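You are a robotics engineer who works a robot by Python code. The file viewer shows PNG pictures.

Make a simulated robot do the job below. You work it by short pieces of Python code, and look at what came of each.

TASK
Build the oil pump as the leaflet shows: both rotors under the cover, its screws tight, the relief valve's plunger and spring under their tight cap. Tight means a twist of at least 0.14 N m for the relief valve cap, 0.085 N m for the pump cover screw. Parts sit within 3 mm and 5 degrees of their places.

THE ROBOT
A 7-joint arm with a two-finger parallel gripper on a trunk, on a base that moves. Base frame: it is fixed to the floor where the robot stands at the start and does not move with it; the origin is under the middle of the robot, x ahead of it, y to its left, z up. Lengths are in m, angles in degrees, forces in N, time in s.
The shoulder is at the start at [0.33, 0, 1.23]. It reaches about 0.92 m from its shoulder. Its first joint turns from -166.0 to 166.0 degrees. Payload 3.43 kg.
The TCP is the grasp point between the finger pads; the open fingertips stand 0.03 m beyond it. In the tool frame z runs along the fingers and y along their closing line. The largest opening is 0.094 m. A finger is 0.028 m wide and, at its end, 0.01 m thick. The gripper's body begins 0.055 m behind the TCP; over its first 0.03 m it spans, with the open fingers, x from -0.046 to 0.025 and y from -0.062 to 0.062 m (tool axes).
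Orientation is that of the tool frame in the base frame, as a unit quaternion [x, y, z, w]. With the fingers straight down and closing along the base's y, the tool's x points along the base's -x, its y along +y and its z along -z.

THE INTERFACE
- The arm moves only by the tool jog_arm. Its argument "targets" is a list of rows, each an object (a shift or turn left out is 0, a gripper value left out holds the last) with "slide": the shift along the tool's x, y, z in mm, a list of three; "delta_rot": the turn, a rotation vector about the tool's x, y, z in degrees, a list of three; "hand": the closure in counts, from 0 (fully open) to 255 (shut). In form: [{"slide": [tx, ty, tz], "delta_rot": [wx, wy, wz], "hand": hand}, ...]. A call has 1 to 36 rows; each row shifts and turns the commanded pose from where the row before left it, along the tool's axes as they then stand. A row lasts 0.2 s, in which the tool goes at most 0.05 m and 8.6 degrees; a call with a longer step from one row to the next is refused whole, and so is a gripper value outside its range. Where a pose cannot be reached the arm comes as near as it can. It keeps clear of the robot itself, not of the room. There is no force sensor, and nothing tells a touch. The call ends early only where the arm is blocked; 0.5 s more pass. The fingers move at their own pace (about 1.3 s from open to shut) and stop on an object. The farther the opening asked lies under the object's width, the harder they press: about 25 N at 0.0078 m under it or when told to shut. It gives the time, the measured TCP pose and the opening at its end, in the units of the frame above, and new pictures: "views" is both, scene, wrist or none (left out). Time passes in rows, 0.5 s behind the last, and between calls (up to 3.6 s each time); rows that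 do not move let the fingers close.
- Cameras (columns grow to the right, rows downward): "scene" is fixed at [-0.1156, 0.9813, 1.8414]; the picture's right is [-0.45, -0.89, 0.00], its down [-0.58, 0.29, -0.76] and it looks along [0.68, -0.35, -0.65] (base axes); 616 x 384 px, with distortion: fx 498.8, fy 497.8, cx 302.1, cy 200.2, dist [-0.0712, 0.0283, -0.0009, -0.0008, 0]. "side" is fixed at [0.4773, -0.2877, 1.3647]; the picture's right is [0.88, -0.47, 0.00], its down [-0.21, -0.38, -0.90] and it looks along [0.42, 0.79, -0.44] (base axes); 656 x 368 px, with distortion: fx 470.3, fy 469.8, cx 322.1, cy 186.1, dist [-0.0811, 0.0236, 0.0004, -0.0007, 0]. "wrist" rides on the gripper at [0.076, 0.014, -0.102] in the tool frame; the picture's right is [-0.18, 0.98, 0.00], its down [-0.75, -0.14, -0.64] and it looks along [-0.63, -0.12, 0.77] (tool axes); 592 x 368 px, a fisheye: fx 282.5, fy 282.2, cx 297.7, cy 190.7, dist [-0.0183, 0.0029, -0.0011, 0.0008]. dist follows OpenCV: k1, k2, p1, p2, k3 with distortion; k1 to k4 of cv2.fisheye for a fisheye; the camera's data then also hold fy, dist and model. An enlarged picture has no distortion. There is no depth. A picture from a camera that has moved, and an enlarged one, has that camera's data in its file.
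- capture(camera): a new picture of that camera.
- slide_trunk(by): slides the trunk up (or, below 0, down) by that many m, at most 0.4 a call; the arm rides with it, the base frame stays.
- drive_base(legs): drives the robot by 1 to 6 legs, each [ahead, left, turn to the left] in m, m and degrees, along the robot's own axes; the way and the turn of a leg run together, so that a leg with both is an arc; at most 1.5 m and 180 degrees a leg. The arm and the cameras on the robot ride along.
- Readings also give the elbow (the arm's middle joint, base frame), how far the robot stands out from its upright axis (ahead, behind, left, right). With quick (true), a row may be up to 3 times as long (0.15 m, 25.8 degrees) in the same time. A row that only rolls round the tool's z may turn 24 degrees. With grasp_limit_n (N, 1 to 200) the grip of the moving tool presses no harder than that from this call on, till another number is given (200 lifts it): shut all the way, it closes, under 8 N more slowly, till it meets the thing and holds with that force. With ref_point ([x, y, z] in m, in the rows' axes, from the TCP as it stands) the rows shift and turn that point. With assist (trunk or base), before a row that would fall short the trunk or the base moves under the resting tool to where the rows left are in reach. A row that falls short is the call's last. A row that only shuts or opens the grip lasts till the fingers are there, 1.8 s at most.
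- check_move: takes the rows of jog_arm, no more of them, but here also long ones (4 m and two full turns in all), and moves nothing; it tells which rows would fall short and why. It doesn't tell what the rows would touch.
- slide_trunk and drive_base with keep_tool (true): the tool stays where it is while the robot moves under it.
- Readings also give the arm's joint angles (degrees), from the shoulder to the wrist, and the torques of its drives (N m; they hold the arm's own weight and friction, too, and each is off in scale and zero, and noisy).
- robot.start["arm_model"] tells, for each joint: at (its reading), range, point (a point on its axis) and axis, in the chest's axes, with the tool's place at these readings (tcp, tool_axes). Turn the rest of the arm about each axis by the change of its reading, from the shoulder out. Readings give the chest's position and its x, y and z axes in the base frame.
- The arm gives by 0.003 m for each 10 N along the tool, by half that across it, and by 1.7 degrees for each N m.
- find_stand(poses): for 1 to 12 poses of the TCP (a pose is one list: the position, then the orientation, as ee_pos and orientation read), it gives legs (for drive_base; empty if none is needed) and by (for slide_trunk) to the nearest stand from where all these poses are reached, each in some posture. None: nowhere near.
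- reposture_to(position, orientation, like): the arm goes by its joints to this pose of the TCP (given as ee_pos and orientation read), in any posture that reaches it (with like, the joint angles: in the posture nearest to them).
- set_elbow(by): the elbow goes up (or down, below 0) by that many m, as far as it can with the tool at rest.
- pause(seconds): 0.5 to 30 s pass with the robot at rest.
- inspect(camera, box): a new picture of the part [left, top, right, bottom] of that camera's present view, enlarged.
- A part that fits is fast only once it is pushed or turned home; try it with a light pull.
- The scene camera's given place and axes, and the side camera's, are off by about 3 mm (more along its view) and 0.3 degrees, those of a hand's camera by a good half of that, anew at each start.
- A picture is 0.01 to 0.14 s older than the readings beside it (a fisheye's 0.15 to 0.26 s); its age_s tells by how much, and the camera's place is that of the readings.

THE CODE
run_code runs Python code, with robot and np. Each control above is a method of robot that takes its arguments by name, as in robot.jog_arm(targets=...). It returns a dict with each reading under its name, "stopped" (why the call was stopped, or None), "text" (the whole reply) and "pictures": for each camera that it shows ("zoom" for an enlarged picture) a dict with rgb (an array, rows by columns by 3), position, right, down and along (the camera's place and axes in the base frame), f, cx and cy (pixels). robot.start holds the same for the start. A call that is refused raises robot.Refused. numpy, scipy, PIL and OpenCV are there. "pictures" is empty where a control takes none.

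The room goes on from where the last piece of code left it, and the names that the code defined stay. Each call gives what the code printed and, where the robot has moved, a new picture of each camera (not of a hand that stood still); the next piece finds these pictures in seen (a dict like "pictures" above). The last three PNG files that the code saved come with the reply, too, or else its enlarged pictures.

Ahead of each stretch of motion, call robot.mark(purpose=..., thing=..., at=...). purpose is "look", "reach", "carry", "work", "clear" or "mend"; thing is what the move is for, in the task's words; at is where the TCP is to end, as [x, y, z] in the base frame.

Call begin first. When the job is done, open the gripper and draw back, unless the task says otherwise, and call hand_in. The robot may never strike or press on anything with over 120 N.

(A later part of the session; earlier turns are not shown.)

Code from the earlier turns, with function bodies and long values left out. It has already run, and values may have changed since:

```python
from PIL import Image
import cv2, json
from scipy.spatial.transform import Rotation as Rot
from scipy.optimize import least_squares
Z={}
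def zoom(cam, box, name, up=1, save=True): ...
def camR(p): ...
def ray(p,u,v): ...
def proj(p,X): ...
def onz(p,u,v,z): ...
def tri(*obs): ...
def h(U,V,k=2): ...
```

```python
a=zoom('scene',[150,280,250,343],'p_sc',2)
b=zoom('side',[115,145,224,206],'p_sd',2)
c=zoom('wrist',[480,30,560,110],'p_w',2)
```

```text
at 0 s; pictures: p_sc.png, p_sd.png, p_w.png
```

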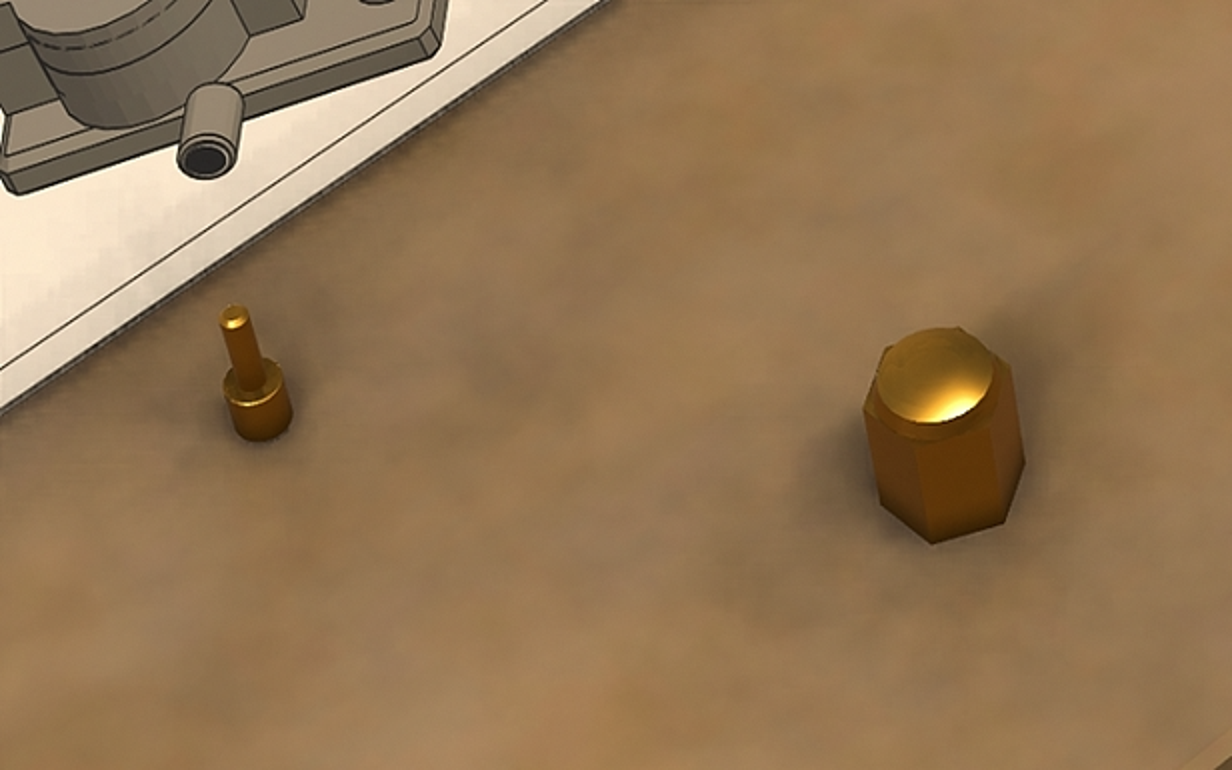

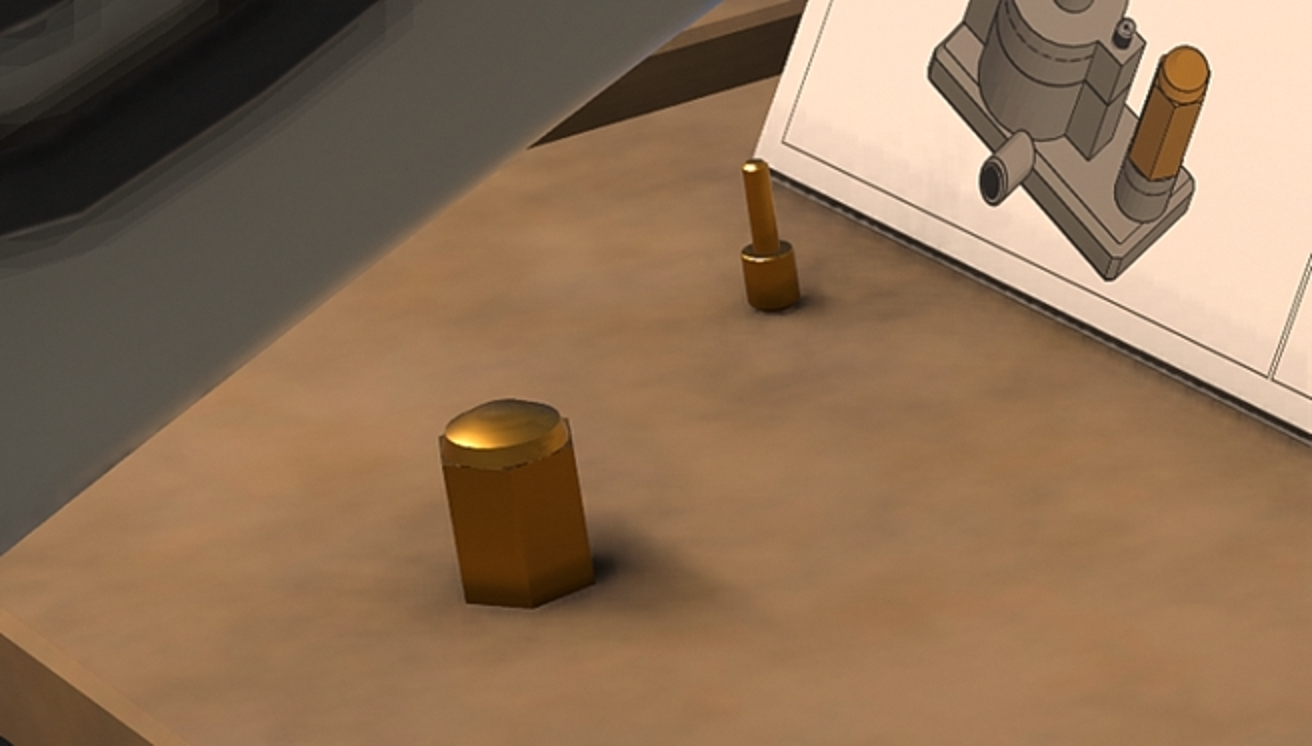

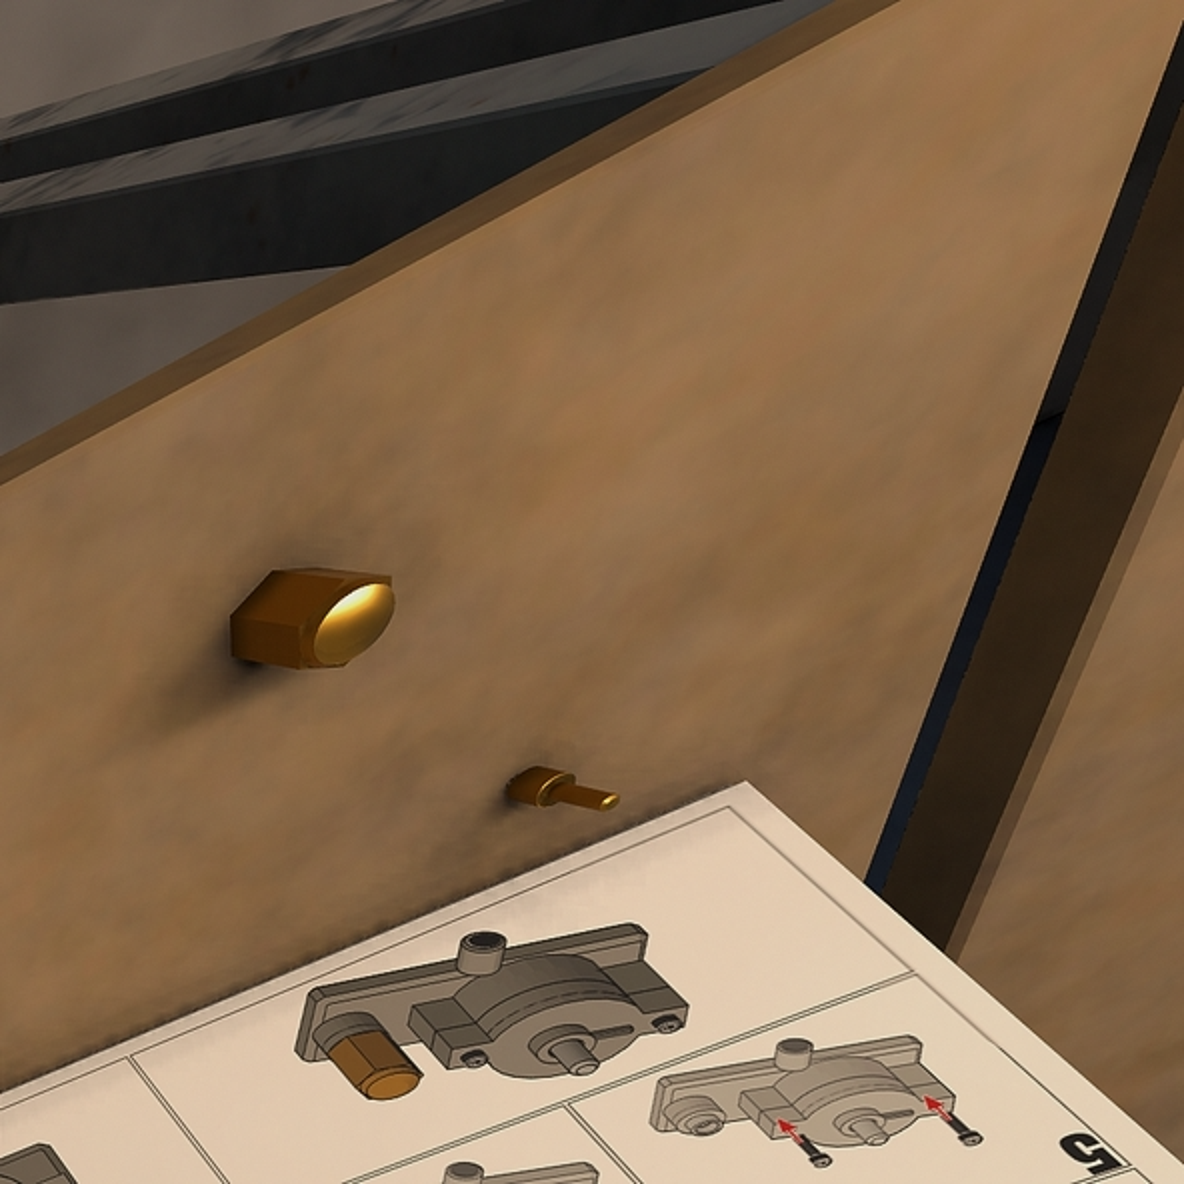

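```python
OBS=[]  # (picture name, point name, u, v, sigma px)
def add(pic,d,k=2,s=0.6):
    for n,(U,V) in d.items():
        OBS[:]=[o for o in OBS if not(o[0]==pic and o[1]==n)]
        OBS.append((pic,n,*h(U,V,k),s))
add('b_sc',dict(holeL=(434,393),holeR=(671,233),valve=(784,149),shaft=(563,344),boltA=(509,662),boltB=(997,312),boltC=(706,127),rNLt=(867,29),rNLb=(866,61)))
add('b_sd',dict(holeL=(408,91),holeR=(711,247),valve=(874,319),shaft=(569,232),boltA=(120,317),boltB=(768,692),boltC=(1185,460)))
add('b_w',dict(holeR=(601,788),valve=(417,871),shaft=(765,681),boltB=(191,648),boltC=(370,979),rNLt=(124,1077),rNLb=(119,1048)))
add('r_sc',dict(inTop=(397,268),rh1=(517,357),rh2=(639,274),s1=(765,134),s2=(882,58),rNRt=(990,112),rFLt=(267,450),outer=(882,605)))
add('r_sd',dict(inTop=(833,78),rh1=(1066,502),rNLt=(618,366),rNLb=(616,421)))
add('r_w',dict(inTop=(977,859),rh1=(758,763),rh2=(561,845),s1=(363,985),s2=(178,1060),rNRt=(52,977),rFLt=(1109,702),rFRt=(150,1084),outer=(513,275)))
add('s_sd',dict(rh2=(369,200),s1=(672,229),s2=(985,381),rNRt=(1058,651),rFRt=(1195,515)))
add('o_sd',dict(outer=(601,305)))
add('c_sd',dict(covA=(1043,239),covB=(1144,437),covC=(1092,291),spring=(80,139)))
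add('c_sc',dict(covA=(579,167),covB=(862,162),covC=(709,141),spring=(382,594)))
add('k_sc',dict(kstand=(582,463))); add('k_sd',dict(kstand=(568,428)))
add('p_sc',dict(plTop=(233,313))); add('p_sd',dict(plTop=(755,163))); add('p_w',dict(plTop=(613,801)))
CORR={c:np.zeros(6) for c in('scene','side','wrist')}
def cor(p,x=None):
    if isinstance(p,str): p=Z[p]
    x=CORR[p['cam']] if x is None else x
    R=camR(p); R2=R@Rot.from_rotvec(x[3:]).as_matrix()
    q=dict(p); q['position']=np.array(p['position'])+R@x[:3]; q['right'],q['down'],q['along']=R2.T
    return q
P={}
def BA(verbose=True):
    from collections import Counter
    cnt=Counter(o[1] for o in OBS); names=[n for n in cnt if cnt[n]>1]
    X0=[tri(*[(cor(o[0]),o[2],o[3]) for o in OBS if o[1]==n])[0] for n in names]
    cams=['scene','side','wrist']
    sig={'scene':[.002,.002,.004]+[np.radians(.2)]*3,'side':[.002,.002,.004]+[np.radians(.2)]*3,'wrist':[.0012,.0012,.002]+[np.radians(.12)]*3}
    ob=[o for o in OBS if o[1] in names]
    def f(x):
        r=[]; C={c:x[6*i:6*i+6] for i,c in enumerate(cams)}; X=x[18:].reshape(-1,3); cache={}
        for pic,n,u,v,s in ob:
            if pic not in cache: cache[pic]=cor(pic,C[Z[pic]['cam']])
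            r+=list((proj(cache[pic],X[names.index(n)])[0]-[u,v])/s)
        for c in cams: r+=list(C[c]/sig[c])
        return np.array(r)
    s=least_squares(f,np.r_[np.concatenate([CORR[c] for c in cams]),np.ravel(X0)],x_scale=1e-3)
    for i,c in enumerate(cams): CORR[c]=s.x[6*i:6*i+6]
    for n,X in zip(names,s.x[18:].reshape(-1,3)): P[n]=X
    r=s.fun[:2*len(ob)].reshape(-1,2)
    if verbose:
        print('rms',np.sqrt((r**2).mean()))
        for o,rr in zip(ob,r):
            if np.abs(rr).max()>2: print('  big',o[:2],rr)
        for c in cams: print(c,CORR[c][:3]*1000,np.degrees(CORR[c][3:]))
BA()
for n in P: print(n,P[n])
```

```text
rms 0.5264346338885578
scene [1.2988 1.2992 2.4182] [-0.2161 -0.1438  0.13  ]
side [ 1.1652  0.878  -0.3199] [-0.0432  0.0477 -0.1672]
wrist [ 0.6922  0.4278 -1.793 ] [ 0.0751 -0.1364  0.0488]
holeL [0.7881 0.5296 0.8926]
holeR [0.8119 0.4554 0.8926]
valve [0.8237 0.4182 0.8949]
shaft [0.8008 0.4899 0.8809]
boltA [0.7354 0.5376 0.8571]
boltB [0.7857 0.3799 0.858 ]
boltC [0.8769 0.4092 0.8575]
rNLt [0.8981 0.351  0.8514]
rNLb [0.8979 0.3508 0.8408]
inTop [0.9242 0.3332 0.9074]
rh1 [0.939  0.2857 0.8516]
rh2 [0.9545 0.2383 0.8516]
s1 [0.9698 0.1907 0.8721]
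s2 [0.985  0.1432 0.8722]
rNRt [0.9735 0.1133 0.8514]
rFLt [0.9355 0.363  0.8515]
outer [0.8006 0.2642 0.8622]
rFRt [1.0114 0.1252 0.8515]
covA [1.1431 0.4564 0.8579]
covB [1.1095 0.3861 0.8578]
covC [1.1276 0.4239 0.8657]
spring [0.9962 0.5772 0.8604]
kstand [1.0995 0.211  0.9008]
plTop [0.6871 0.9356 0.8761]
at 0 s; pictures: none, as the robot has not moved
```

```python
from PIL import ImageDraw
def topview(pic,c,z,half=0.03,n=600,gain=1.0,gamma=1.0):
    # image: x(base) up, y(base) left
    p=cor(pic); s=(np.arange(n)-(n-1)/2)*2*half/n
    Y,X=np.meshgrid(c[1]-s,c[0]-s)
    uv=proj(p,np.c_[X.ravel(),Y.ravel(),np.full(n*n,z)]).astype(np.float32)
    im=cv2.remap(p['rgb'],uv[:,0].reshape(n,n),uv[:,1].reshape(n,n),cv2.INTER_CUBIC)
    return np.clip(255*(im/255.*gain)**gamma,0,255).astype(np.uint8)
def deco(im,half,radii=(),angs=(),col=(0,255,0)):
    im=np.ascontiguousarray(im); n=im.shape[0]; k=n/(2*half); c=(n-1)/2
    for r in radii: cv2.circle(im,(int(c*16),int(c*16)),int(r*k*16),col,1,cv2.LINE_AA,4)
    for a in angs:
        cv2.line(im,(int(c*16),int(c*16)),(int((c-np.sin(np.radians(a))*n/2)*16),int((c-np.cos(np.radians(a))*n/2)*16)),(255,0,0),1,cv2.LINE_AA,4)
    return im
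def save(name,*rows):
    rows=[np.hstack(r) if isinstance(r,(list,tuple)) else r for r in rows]
    w=max(r.shape[1] for r in rows)
    Image.fromarray(np.vstack([np.pad(r,((0,0),(0,w-r.shape[1]),(0,0))) for r in rows])).save(name+'.png')
c=P['outer']
save('t1',[deco(topview(n,c,c[2],0.03,500,1.5),0.03,[0.0125,0.019,0.025],[0,90]) for n in('r_w','o_sd','r_sc')],
     [deco(topview(n,P['inTop'],0.8735,0.03,500,2.5,0.8),0.03,[0.006,0.0165],[0,90]) for n in('r_w','r_sd','r_sc')])
c=(P['holeL']+P['holeR'])/2; print(c, np.linalg.norm(P['holeL']-P['holeR']), np.degrees(np.arctan2(*(P['holeL']-P['holeR'])[[1,0]])), P['shaft']-c)
save('t2',[deco(topview(n,c,c[2],0.05,500,1.5),0.05,[0.0255,0.032],[0,90]) for n in('b_w','b_sd','b_sc')])
```

```text
[0.8    0.4925 0.8926] 0.077931211630403 107.77918860808838 [ 0.0008 -0.0026 -0.0117]
at 0 s; pictures: t1.png, t2.png
```

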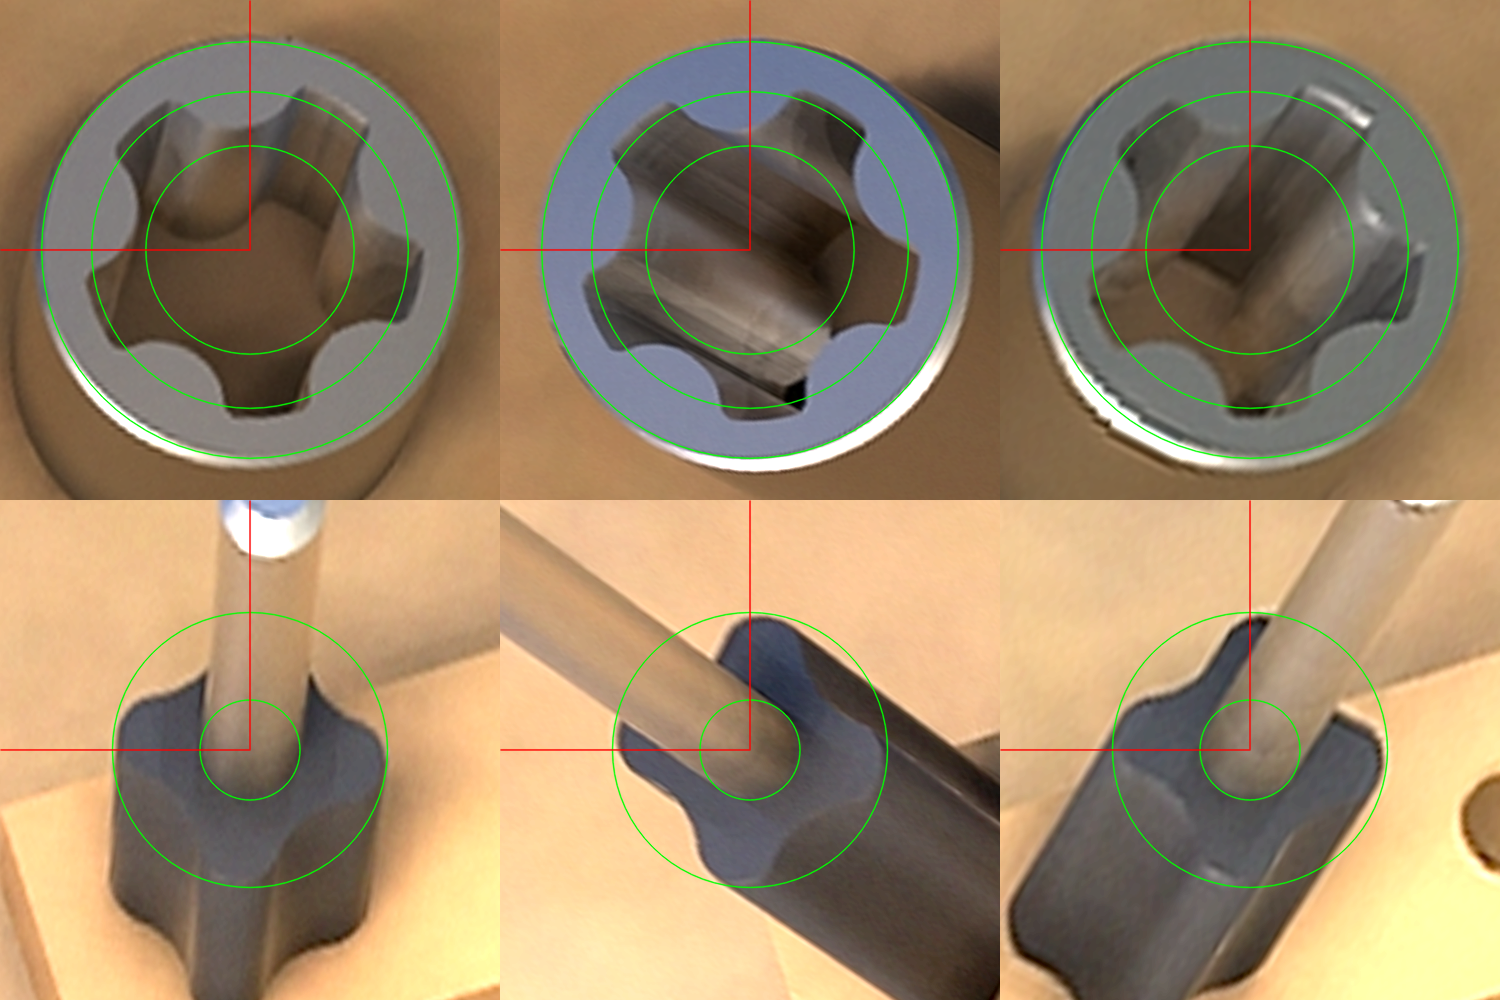

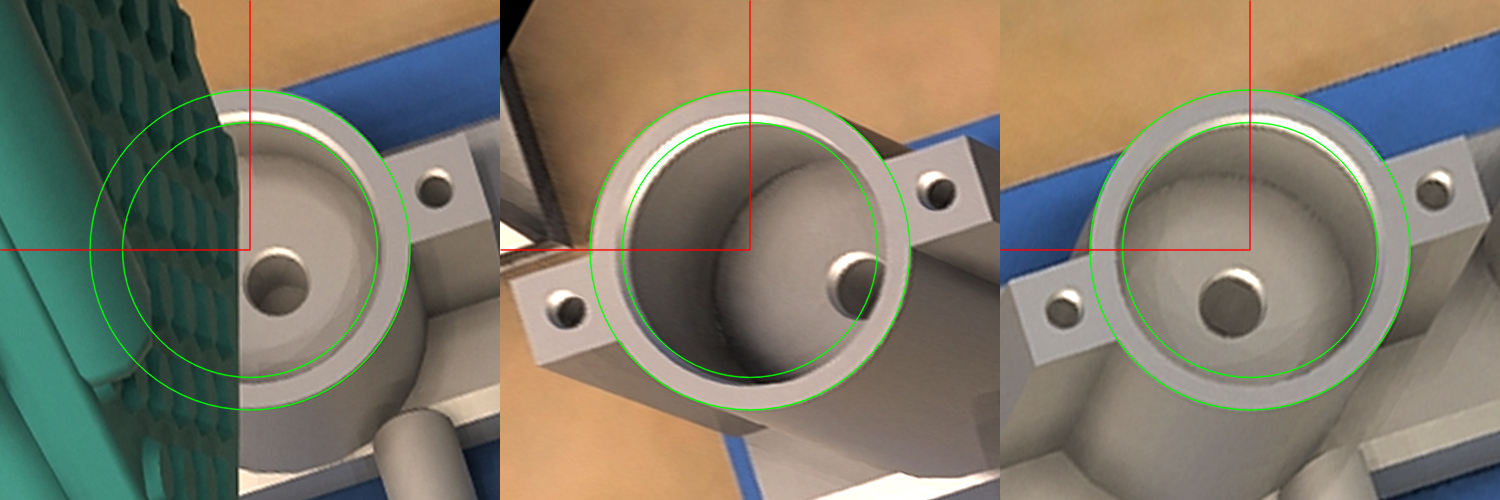

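```python
a=zoom('scene',[125,165,225,228],'lf_a',1,save=False)
b=zoom('scene',[160,148,260,211],'lf_b',1,save=False)
save('t1',cv2.resize(a['rgb'][150:385,40:400],None,fx=4,fy=4,interpolation=cv2.INTER_CUBIC))
save('t2',cv2.resize(b['rgb'][60:350,80:470],None,fx=3.5,fy=3.5,interpolation=cv2.INTER_CUBIC))
c=zoom('wrist',[440,110,592,250],'lf_w',2)
```

```text
at 0 s; pictures: t1.png, t2.png, lf_w.png
```

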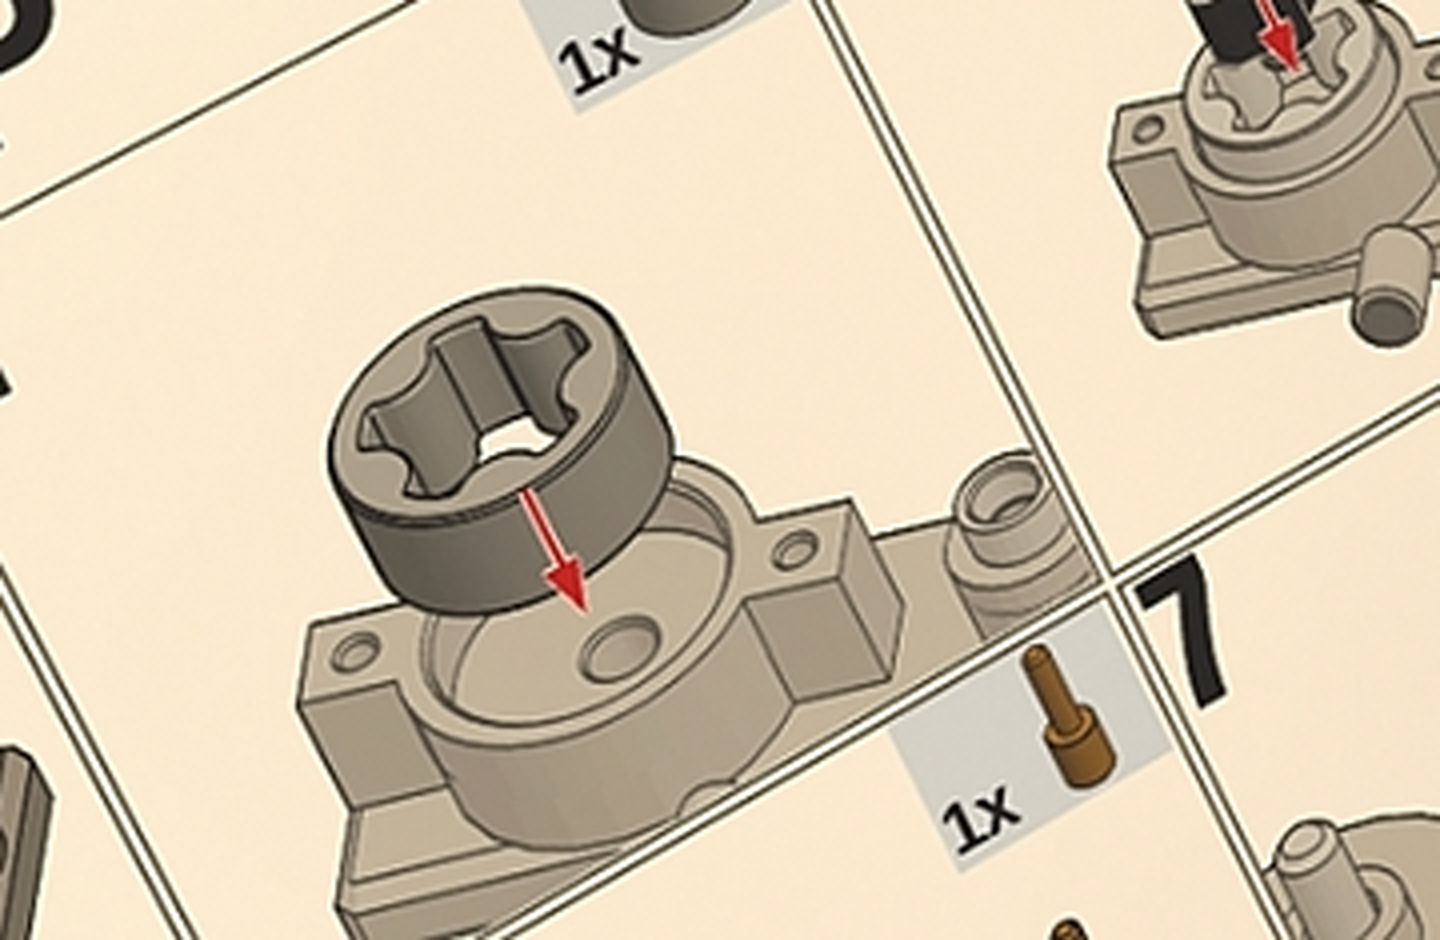

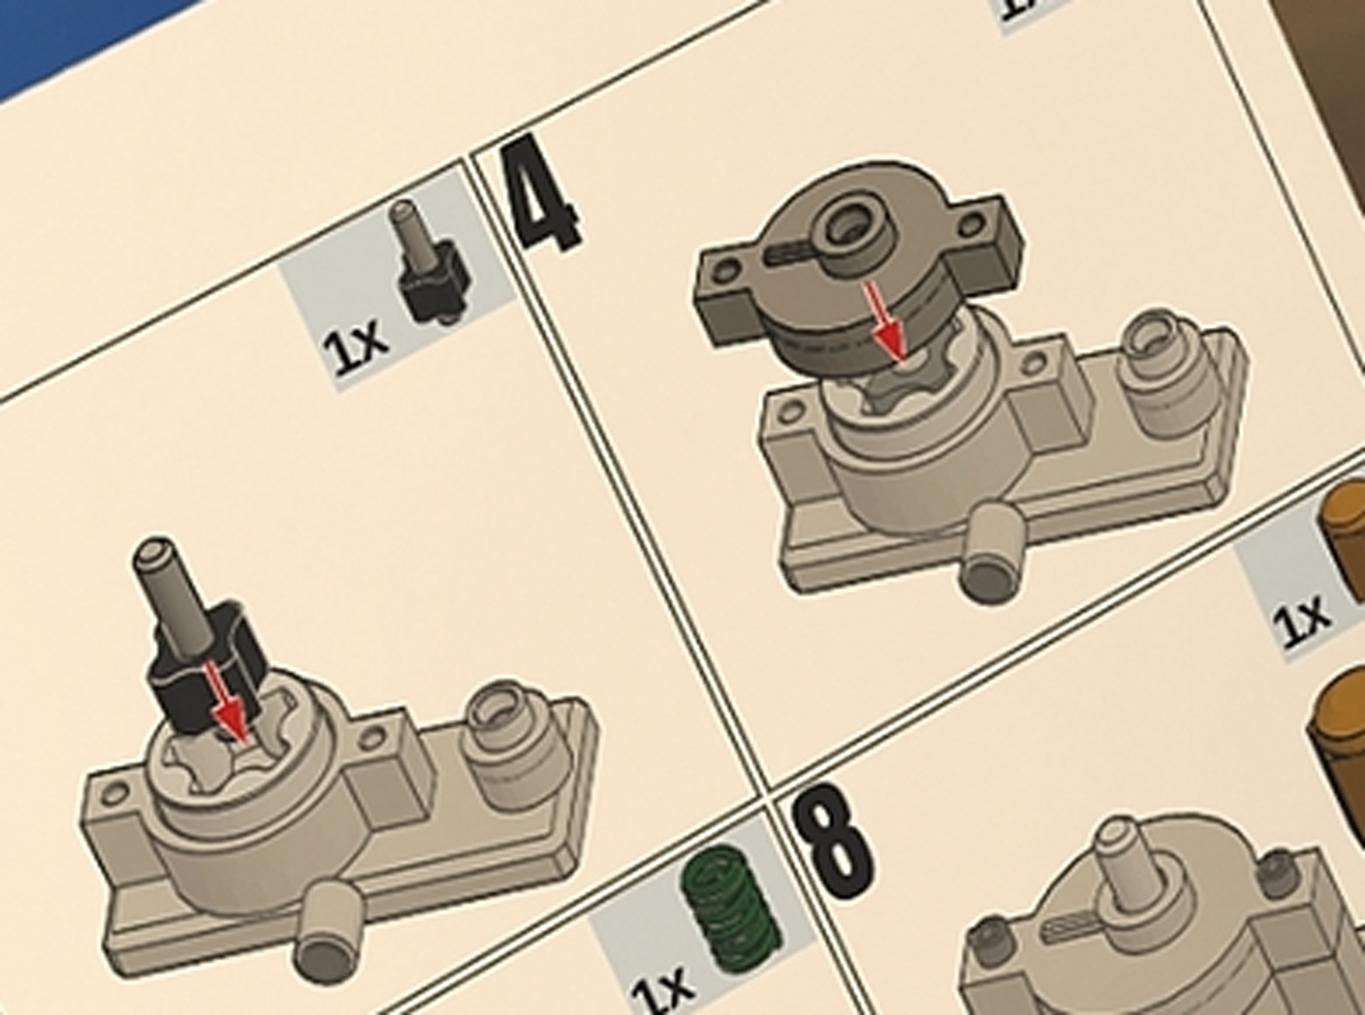

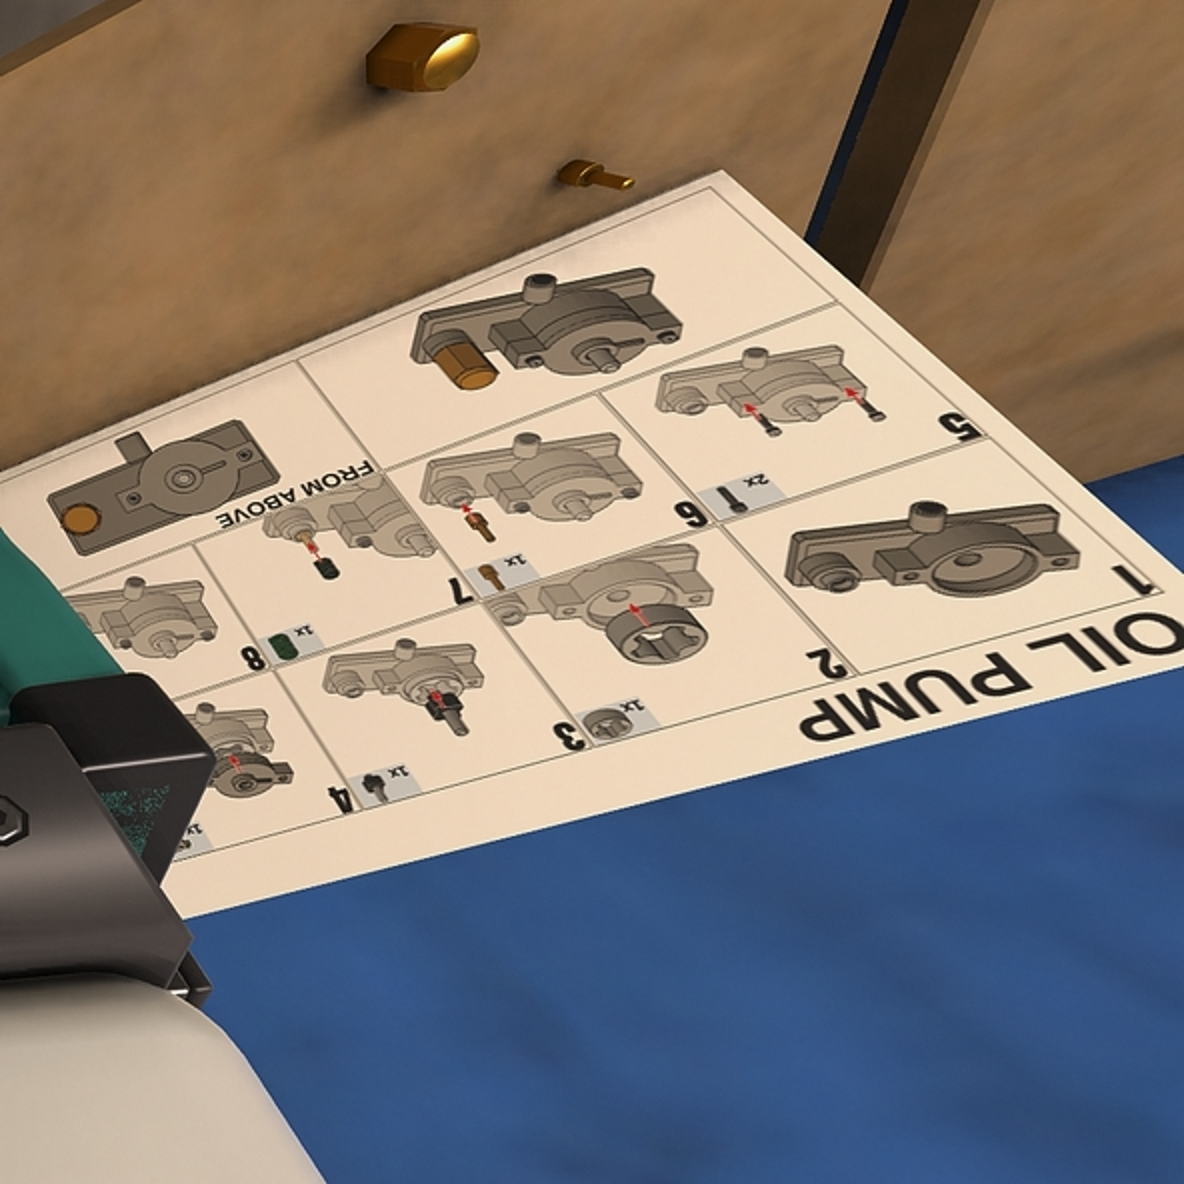

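```python
def undist(cam,u,v):
    p=robot.start['pictures'][cam]
    K=np.array([[p['f'],0,p['cx']],[0,p['fy'],p['cy']],[0,0,1]])
    if p['model']=='fisheye': x=cv2.fisheye.undistortPoints(np.array([[[u,v]]],float),K,np.array(p['dist']))[0,0]
    else: x=cv2.undistortPoints(np.array([[[u,v]]],float),K,np.array(p['dist']))[0,0]
    q=dict(p);q['cam']=cam
    return cor(q),x[0]*p['f']+p['cx'],x[1]*p['f']+p['cy']
C0=(P['holeL']+P['holeR'])/2; TH=17.8
U=np.array([np.cos(np.radians(TH)),np.sin(np.radians(TH)),0]);V=np.array([-U[1],U[0],0])
def uv(X): return np.array([(X-C0)@U,(X-C0)@V,X[2]])
for n,(u,v) in dict(tNR=(474,165),tFR=(339,99),tFL=(49,251),tN=(200,383),lfL=(137,320),lfR=(265,234),lfBL=(99,279)).items():
    X=onz(*undist('scene',u,v),0.84);print(n,X,uv(X))
X,r=tri(undist('scene',221,138),undist('side',316,82));print('leaf top R',X,uv(X),r)
for n,(pic,a,b) in dict(c1=('p_sc',933,544),c2=('p_sc',1005,523),c3=('p_sc',881,504),c4=('p_sc',1025,462),d1=('p_sd',466,603),d2=('p_sd',532,607),d3=('p_sd',595,583)).items():
    print(n,onz(cor(pic),*h(a,b),0.8402))
X,r=tri((cor('p_sc'),*h(934,377)),(cor('p_sd'),*h(503,428)),(cor('p_w'),*h(354,623)));print('cap top',X,uv(X),r)
P['capTop']=X
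for n in ['outer','inTop','s1','s2','covC','spring','kstand','plTop','valve']: print(n,uv(P[n]))
def Rdown(yaw): # yaw 0: closing along base y, camera on the robot's side
    return Rot.from_euler('z',yaw,degrees=True)*Rot.from_quat([0,1,0,0])
def pose(X,yaw): return [float(x) for x in X]+[float(x) for x in Rdown(yaw).as_quat()]
ps=[pose([*P[n][:2],z],y) for n,z,y in [('outer',.87,18),('inTop',.91,18),('s2',.89,18),('covC',.875,-30),('covC',1.0,-30),('spring',.875,18),('kstand',1.08,108),('plTop',.885,18),('capTop',.88,18),('valve',.93,18),('holeL',1.06,18)]]
print(robot.find_stand(poses=ps))
```

```text
tNR [ 0.8215 -0.1452  0.84  ] [-0.1745 -0.6137  0.84  ]
tFR [1.4173 0.0358 0.84  ] [ 0.4481 -0.6236  0.84  ]
tFL [1.0522 1.1832 0.84  ] [0.4513 0.5805 0.84  ]
tN [0.4802 0.9292 0.84  ] [-0.171   0.5136  0.84  ]
lfL [0.7082 1.0136 0.84  ] [0.0719 0.5242 0.84  ]
lfR [0.8402 0.6159 0.84  ] [0.076  0.1051 0.84  ]
lfBL [0.8837 1.0738 0.84  ] [0.2573 0.5279 0.84  ]
leaf top R [0.975  0.6696 1.1056] [0.2207 0.1151 1.1056] [0.0015040552572744476, 0.0015040552572745337]
c1 [0.5972 0.8247 0.8402]
c2 [0.5954 0.8101 0.8402]
c3 [0.611  0.8307 0.8402]
c4 [0.6073 0.8012 0.8402]
d1 [0.5954 0.8114 0.8402]
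d2 [0.6072 0.8031 0.8402]
d3 [0.621  0.8084 0.8402]
cap top [0.609  0.8164 0.8756] [-0.0829  0.3667  0.8756] [9.467885327863906e-05, 8.760584908845452e-05, 0.00016268616791133533]
outer [-0.0693 -0.2176  0.8622]
inTop [ 0.0695 -0.1896  0.9074]
s1 [ 0.0693 -0.3393  0.8721]
s2 [ 0.0694 -0.3892  0.8722]
covC [ 0.2909 -0.1655  0.8657]
spring [0.2126 0.0206 0.8604]
kstand [ 0.1991 -0.3596  0.9008]
plTop [0.0279 0.4564 0.8761]
valve [-0.0002 -0.078   0.8949]
{'stopped': None, 'text': 'legs: [[0.3, 0.3, 0.0], [0.0, 0.0, 15.0]]\nby: 0.0', 'legs': [[0.3, 0.3, 0.0], [0.0, 0.0, 15.0]], 'by': 0.0, 'pictures': {}}
at 0 s; pictures: scene, wrist, side
```

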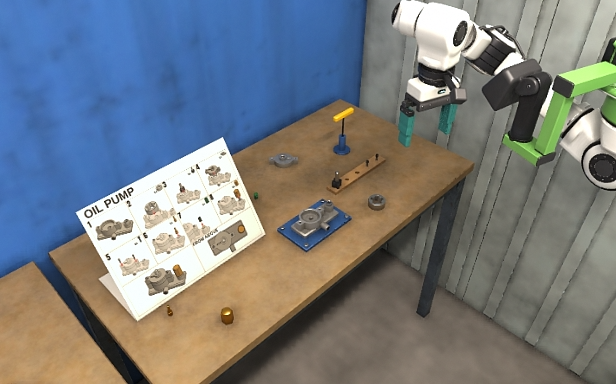

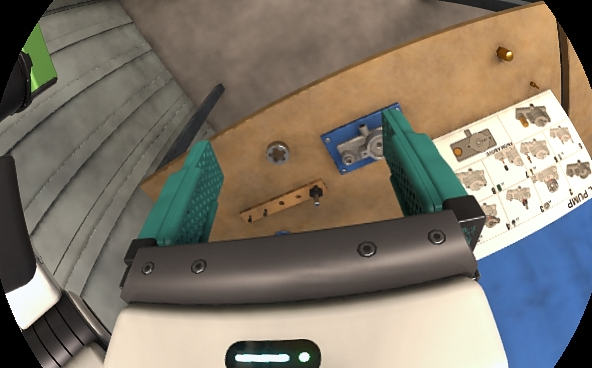

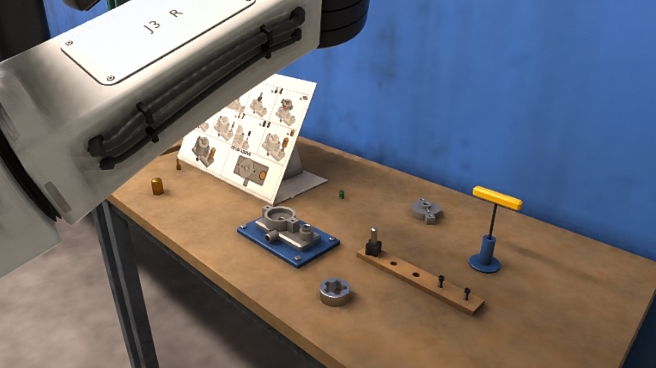

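```python
AM=robot.start['arm_model']
q0=np.array(AM['at']);AX=np.array(AM['axis']);AX/=np.linalg.norm(AX,axis=1)[:,None];PT=np.array(AM['point']);RG=np.array(AM['range'])
def FK(q,full=False):
    R=np.eye(3);t=np.zeros(3);pts=[];axs=[]
    for i in range(7):
        pts.append(R@PT[i]+t);axs.append(R@AX[i])
        Ri=Rot.from_rotvec(AX[i]*np.radians(q[i]-q0[i])).as_matrix()
        t=R@(PT[i]-Ri@PT[i])+t;R=R@Ri
    p=R@np.array(AM['tcp'])+t;Rt=R@np.array(AM['tool_axes']).T
    return (p,Rt,np.array(pts),np.array(axs)) if full else (p,Rt)
print(FK(np.zeros(7),True))
def IKstep(q,p,R,it=30):
    q=np.array(q,float)
    for _ in range(it):
        pp,RR,pts,axs=FK(q,True)
        e=np.r_[p-pp,0.3*Rot.from_matrix(R@RR.T).as_rotvec()]
        if np.linalg.norm(e)<1e-5:break
        J=np.vstack([np.cross(axs,pp-pts).T,0.3*axs.T])
        q=np.clip(q+np.degrees(J.T@np.linalg.solve(J@J.T+1e-5*np.eye(6),e)),RG[:,0],RG[:,1])
    return q,np.linalg.norm(e)
def simpath(q,sh,hd,wps):
    Rb=Rot.from_euler('z',hd,degrees=True).as_matrix();out=[]
    p,R=FK(q); yaw=0
    for n,X,y in wps:
        pt=Rb.T@(np.array(X)-sh); y=y-hd
        for s in np.linspace(0,1,12)[1:]:
            q,e=IKstep(q,p+(pt-p)*s,Rdown(yaw+(y-yaw)*s).as_matrix())
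        p=pt;yaw=y
        out.append((n,q.copy(),e,Rb@FK(q,True)[2][3]+sh))
    return out
wps=[(n,[*P[n][:2],z],y) for n,z,y in [('outer',.88,18),('shaft',.925,18),('inTop',.915,18),('covC',.875,60),('covC',.98,60),('shaft',.925,-72),('s2',.89,18),('kstand',1.08,108),('holeL',1.06,18),('plTop',.885,18),('valve',.93,18),('spring',.875,18),('capTop',.88,18),('valve',.93,18)]]
for su,sv,sz in [(-0.32,0,1.23),(-0.30,-0.05,1.23)]:
    sh=C0+su*U+sv*V;sh[2]=sz;print(sh)
    for n,q,e,el in simpath(q0,sh,17.8,wps): print(n,np.round(q),round(e,4),uv(el))
```

```text
(array([-0.0001, -0.0647, -0.905 ]), array([[-1.    ,  0.    , -0.0001],
       [ 0.    ,  1.    ,  0.0001],
       [ 0.0001,  0.0001, -1.    ]]), array([[-0.0001, -0.0001,  0.1001],
       [-0.0001, -0.0001,  0.0001],
       [-0.    , -0.    , -0.1112],
       [ 0.0374, -0.    , -0.3709],
       [-0.0001,  0.    , -0.4762],
       [-0.0001, -0.0646, -0.7   ],
       [-0.0001, -0.0646, -0.77  ]]), array([[ 0.0001,  0.0001, -1.    ],
       [ 0.0001, -1.    , -0.    ],
       [-0.    , -0.    , -1.    ],
       [ 0.    , -1.    ,  0.    ],
       [-0.    ,  0.0001, -1.    ],
       [ 0.    , -1.    , -0.0001],
       [-0.0001,  0.0001, -1.    ]]))
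[0.4953 0.3947 1.23  ]
outer [ 107.   62.  -97.  121. -117.   98. -167.] 0.0 [-0.3814 -0.3233  1.0546]
shaft [  67.   54.  -86.  126. -118.  113. -129.] 0.0 [-0.1672 -0.2651  1.0169]
inTop [  81.   62.  -82.  104. -116.  103. -162.] 0.0 [-0.2289 -0.3206  1.0627]
covC [  42.   80. -100.   46.  -90.   76. -172.] 0.2394 [-0.0252 -0.2174  1.1604]
covC [  45.   87.  -93.   52.  -90.   86. -172.] 0.2239 [-0.031  -0.2348  1.2103]
shaft [  63.   81. -102.  125. -104.   86.  -27.] 0.0 [-0.1213 -0.3083  1.1626]
s2 [  84.   85. -106.   74.  -90.   73. -172.] 0.0933 [-0.2457 -0.3633  1.1902]
kstand [  65.   93.  -86.   53.  -90.   95. -172.] 0.5764 [-0.1276 -0.3186  1.2542]
holeL [  54.   88.  -82.  127.  -87.   97. -108.] 0.0 [-0.0736 -0.2797  1.2204]
plTop [ -15.   75.  -91.   67. -103.   83.  -97.] 0.0 [0.0166 0.1295 1.136 ]
valve [  74.   88. -105.  123. -100.   79. -129.] 0.0 [-0.1811 -0.3452  1.2054]
spring [  40.   80. -101.   77.  -98.   77. -141.] 0.0 [-0.0168 -0.2042  1.1567]
capTop [  -3.   73.  -97.  100. -108.   86.  -75.] 0.0 [0.0312 0.0585 1.1196]
valve [  72.   92. -108.  123.  -99.   74. -128.] 0.0 [-0.1733 -0.3428  1.2296]
[0.5297 0.3532 1.23  ]
outer [ 107.   63. -102.  129. -118.   98. -157.] 0.0 [-0.3593 -0.3744  1.0558]
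shaft [  60.   53.  -86.  129. -119.  115. -119.] 0.0 [-0.1175 -0.2869  1.0074]
inTop [  79.   61.  -85.  111. -116.  104. -153.] 0.0 [-0.2036 -0.3645  1.0543]
covC [  43.   82. -103.   57.  -90.   74. -172.] 0.1841 [-0.0084 -0.2739  1.1681]
covC [  46.   88.  -94.   63.  -90.   85. -172.] 0.1723 [-0.0142 -0.2888  1.213 ]
shaft [  55.   79. -101.  128. -106.   88.  -16.] 0.0 [-0.0623 -0.3265  1.1521]
s2 [  86.   89. -110.   86.  -90.   70. -172.] 0.0419 [-0.2396 -0.4174  1.208 ]
kstand [  68.   92.  -84.   67.  -90.   96. -172.] 0.5196 [-0.1286 -0.3807  1.2494]
holeL [ 45.  87. -82. 128. -87.  98. -97.] 0.0 [-0.0128 -0.2875  1.2179]
plTop [ -24.   76.  -90.   58. -102.   83.  -98.] 0.0 [0.0135 0.1302 1.1396]
valve [  67.   87. -106.  128. -102.   80. -118.] 0.0 [-0.1232 -0.3771  1.2019]
spring [  36.   80. -101.   81.  -99.   78. -133.] 0.0 [ 0.016  -0.2335  1.156 ]
capTop [ -12.   74.  -96.   93. -107.   85.  -73.] 0.0 [0.039  0.0619 1.1228]
valve [  66.   91. -108.  128. -101.   75. -117.] 0.0 [-0.1156 -0.3741  1.2249]
at 0 s; pictures: none, as the robot has not moved
```

```python
a=zoom('wrist',[150,125,250,225],'f_w1',2)
b=zoom('wrist',[360,95,460,195],'f_w2',2)
c=zoom('scene',[375,88,475,151],'f_sc',2)
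r=robot.capture(camera='wrist');print(r.keys(),r['text'])
```

```text
dict_keys(['stopped', 'text', 'taken', 'pictures']) taken
at 0 s; pictures: f_w1.png, f_w2.png, f_sc.png
```

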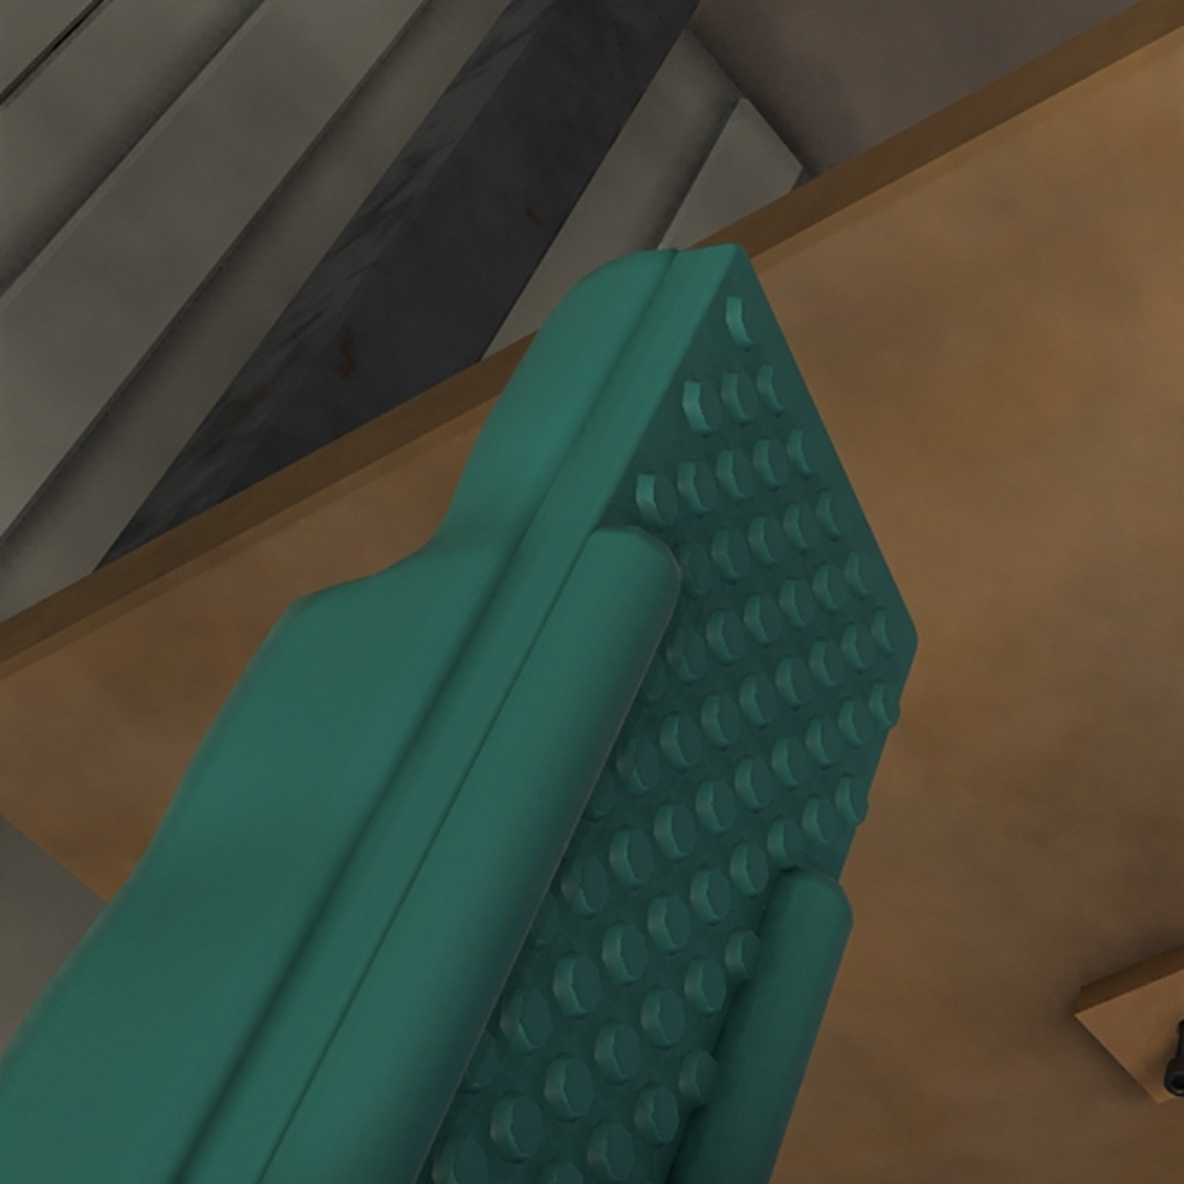

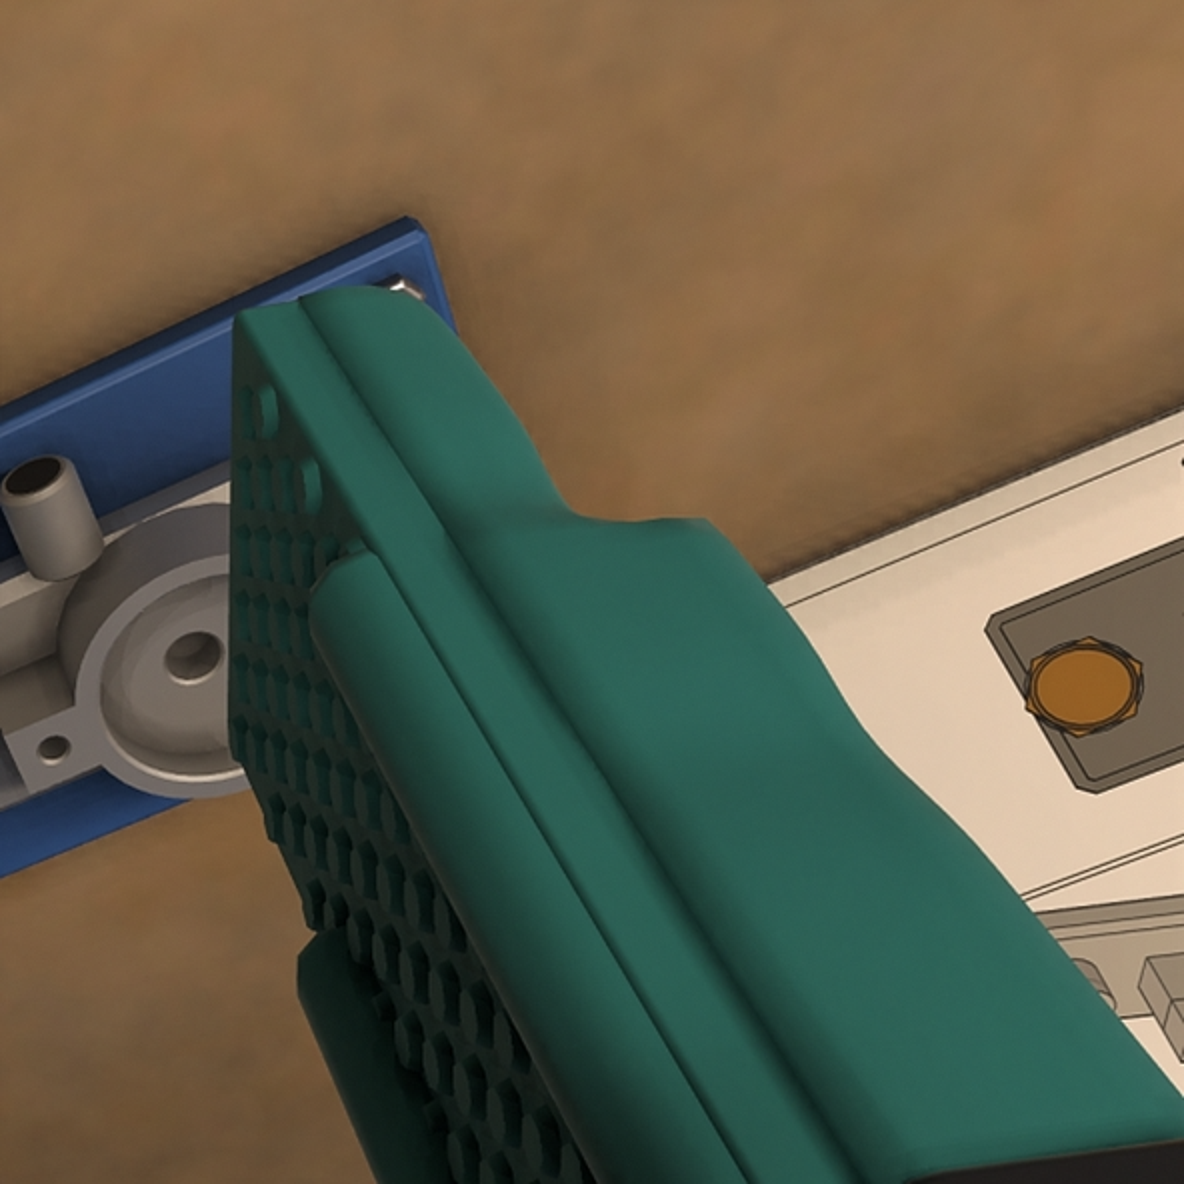

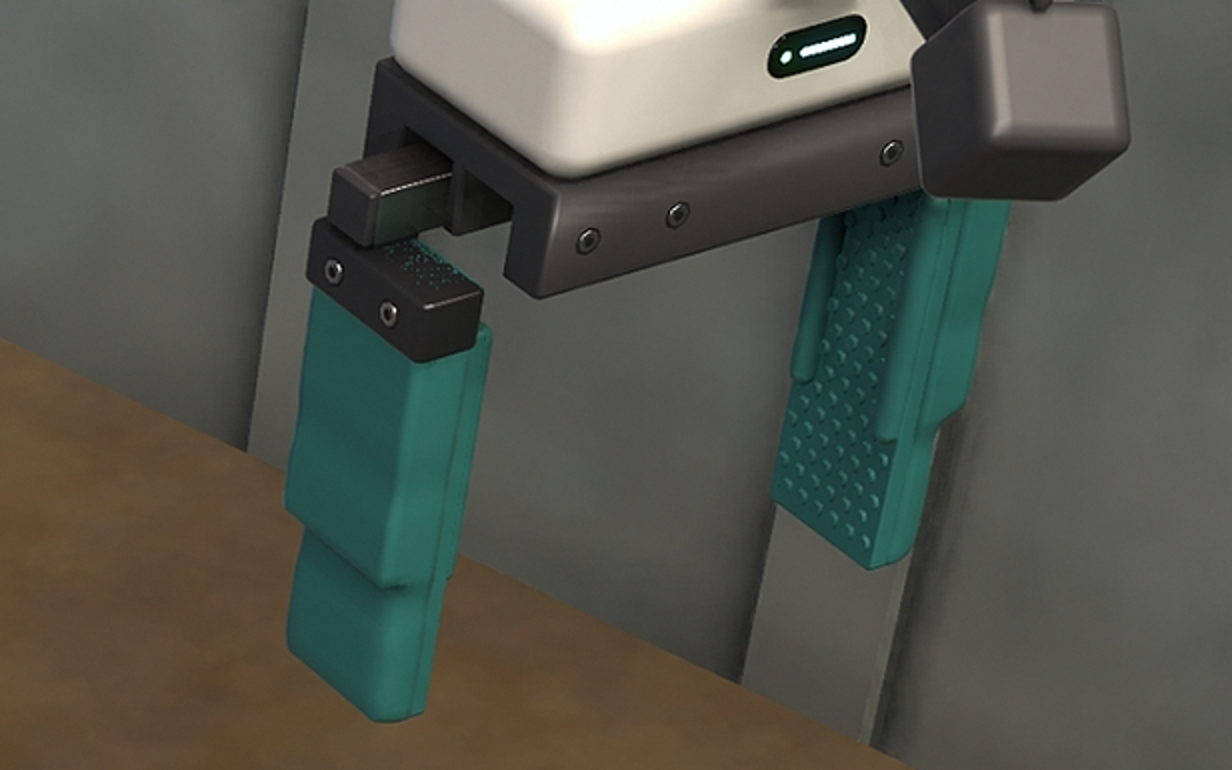

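```python
S=robot.start
def TP(r): return np.array(r['ee_pos']),Rot.from_quat(r['orientation']).as_matrix()
p0,R0=TP(S); print(p0,S['orientation'])
for n,a,b in [('near',(737,243),(872,568)),('far',(918,640),(771,497)),('ridge near',(660,545),(884,438)),('ridge far',(830,880),(798,378))]:
    X,r=tri((cor('f_w1'),*h(*a)),(cor('f_sc'),*h(*b)));print(n,(X-p0)@R0*1000,np.round(r,4))
def onplane_tool(pic,u,v,ax,val,pR):
    o,d=ray(cor(pic),u,v);o=(o-pR[0])@pR[1];d=d@pR[1];return o+d*(val-o[ax])/d[ax]
for pic,a in [('f_w1',(737,243)),('f_w1',(918,640)),('f_w2',(236,312)),('f_w2',(229,752))]:
    print(pic,onplane_tool(pic,*h(*a),2,0.03,(p0,R0))*1000)
w=Z['f_w1'];print((np.array(w['position'])-p0)@R0, R0.T@camR(w))
```

```text
[0.5474 0.3602 1.2922] [0.0, 1.0, 0.0, 0.0]
near [ 12.0049 -50.6885  29.2674] [0.0006 0.0006]
far [-15.6705 -50.8698  30.1021] [0.0007 0.0007]
ridge near [ 10.427  -48.1802   2.8705] [0.0008 0.0008]
ridge far [-11.1953 -47.6465   2.5273] [0.0003 0.0003]
f_w1 [ 11.1879 -50.614   30.    ]
f_w1 [-16.3232 -50.5033  30.    ]
f_w2 [11.3814 45.8327 30.    ]
f_w2 [-17.376   45.7724  30.    ]
[ 0.0754  0.0123 -0.1036] [[-0.184  -0.7536 -0.631 ]
 [ 0.9829 -0.1406 -0.1187]
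 [ 0.0007 -0.6421  0.7666]]
at 0 s; pictures: none, as the robot has not moved
```

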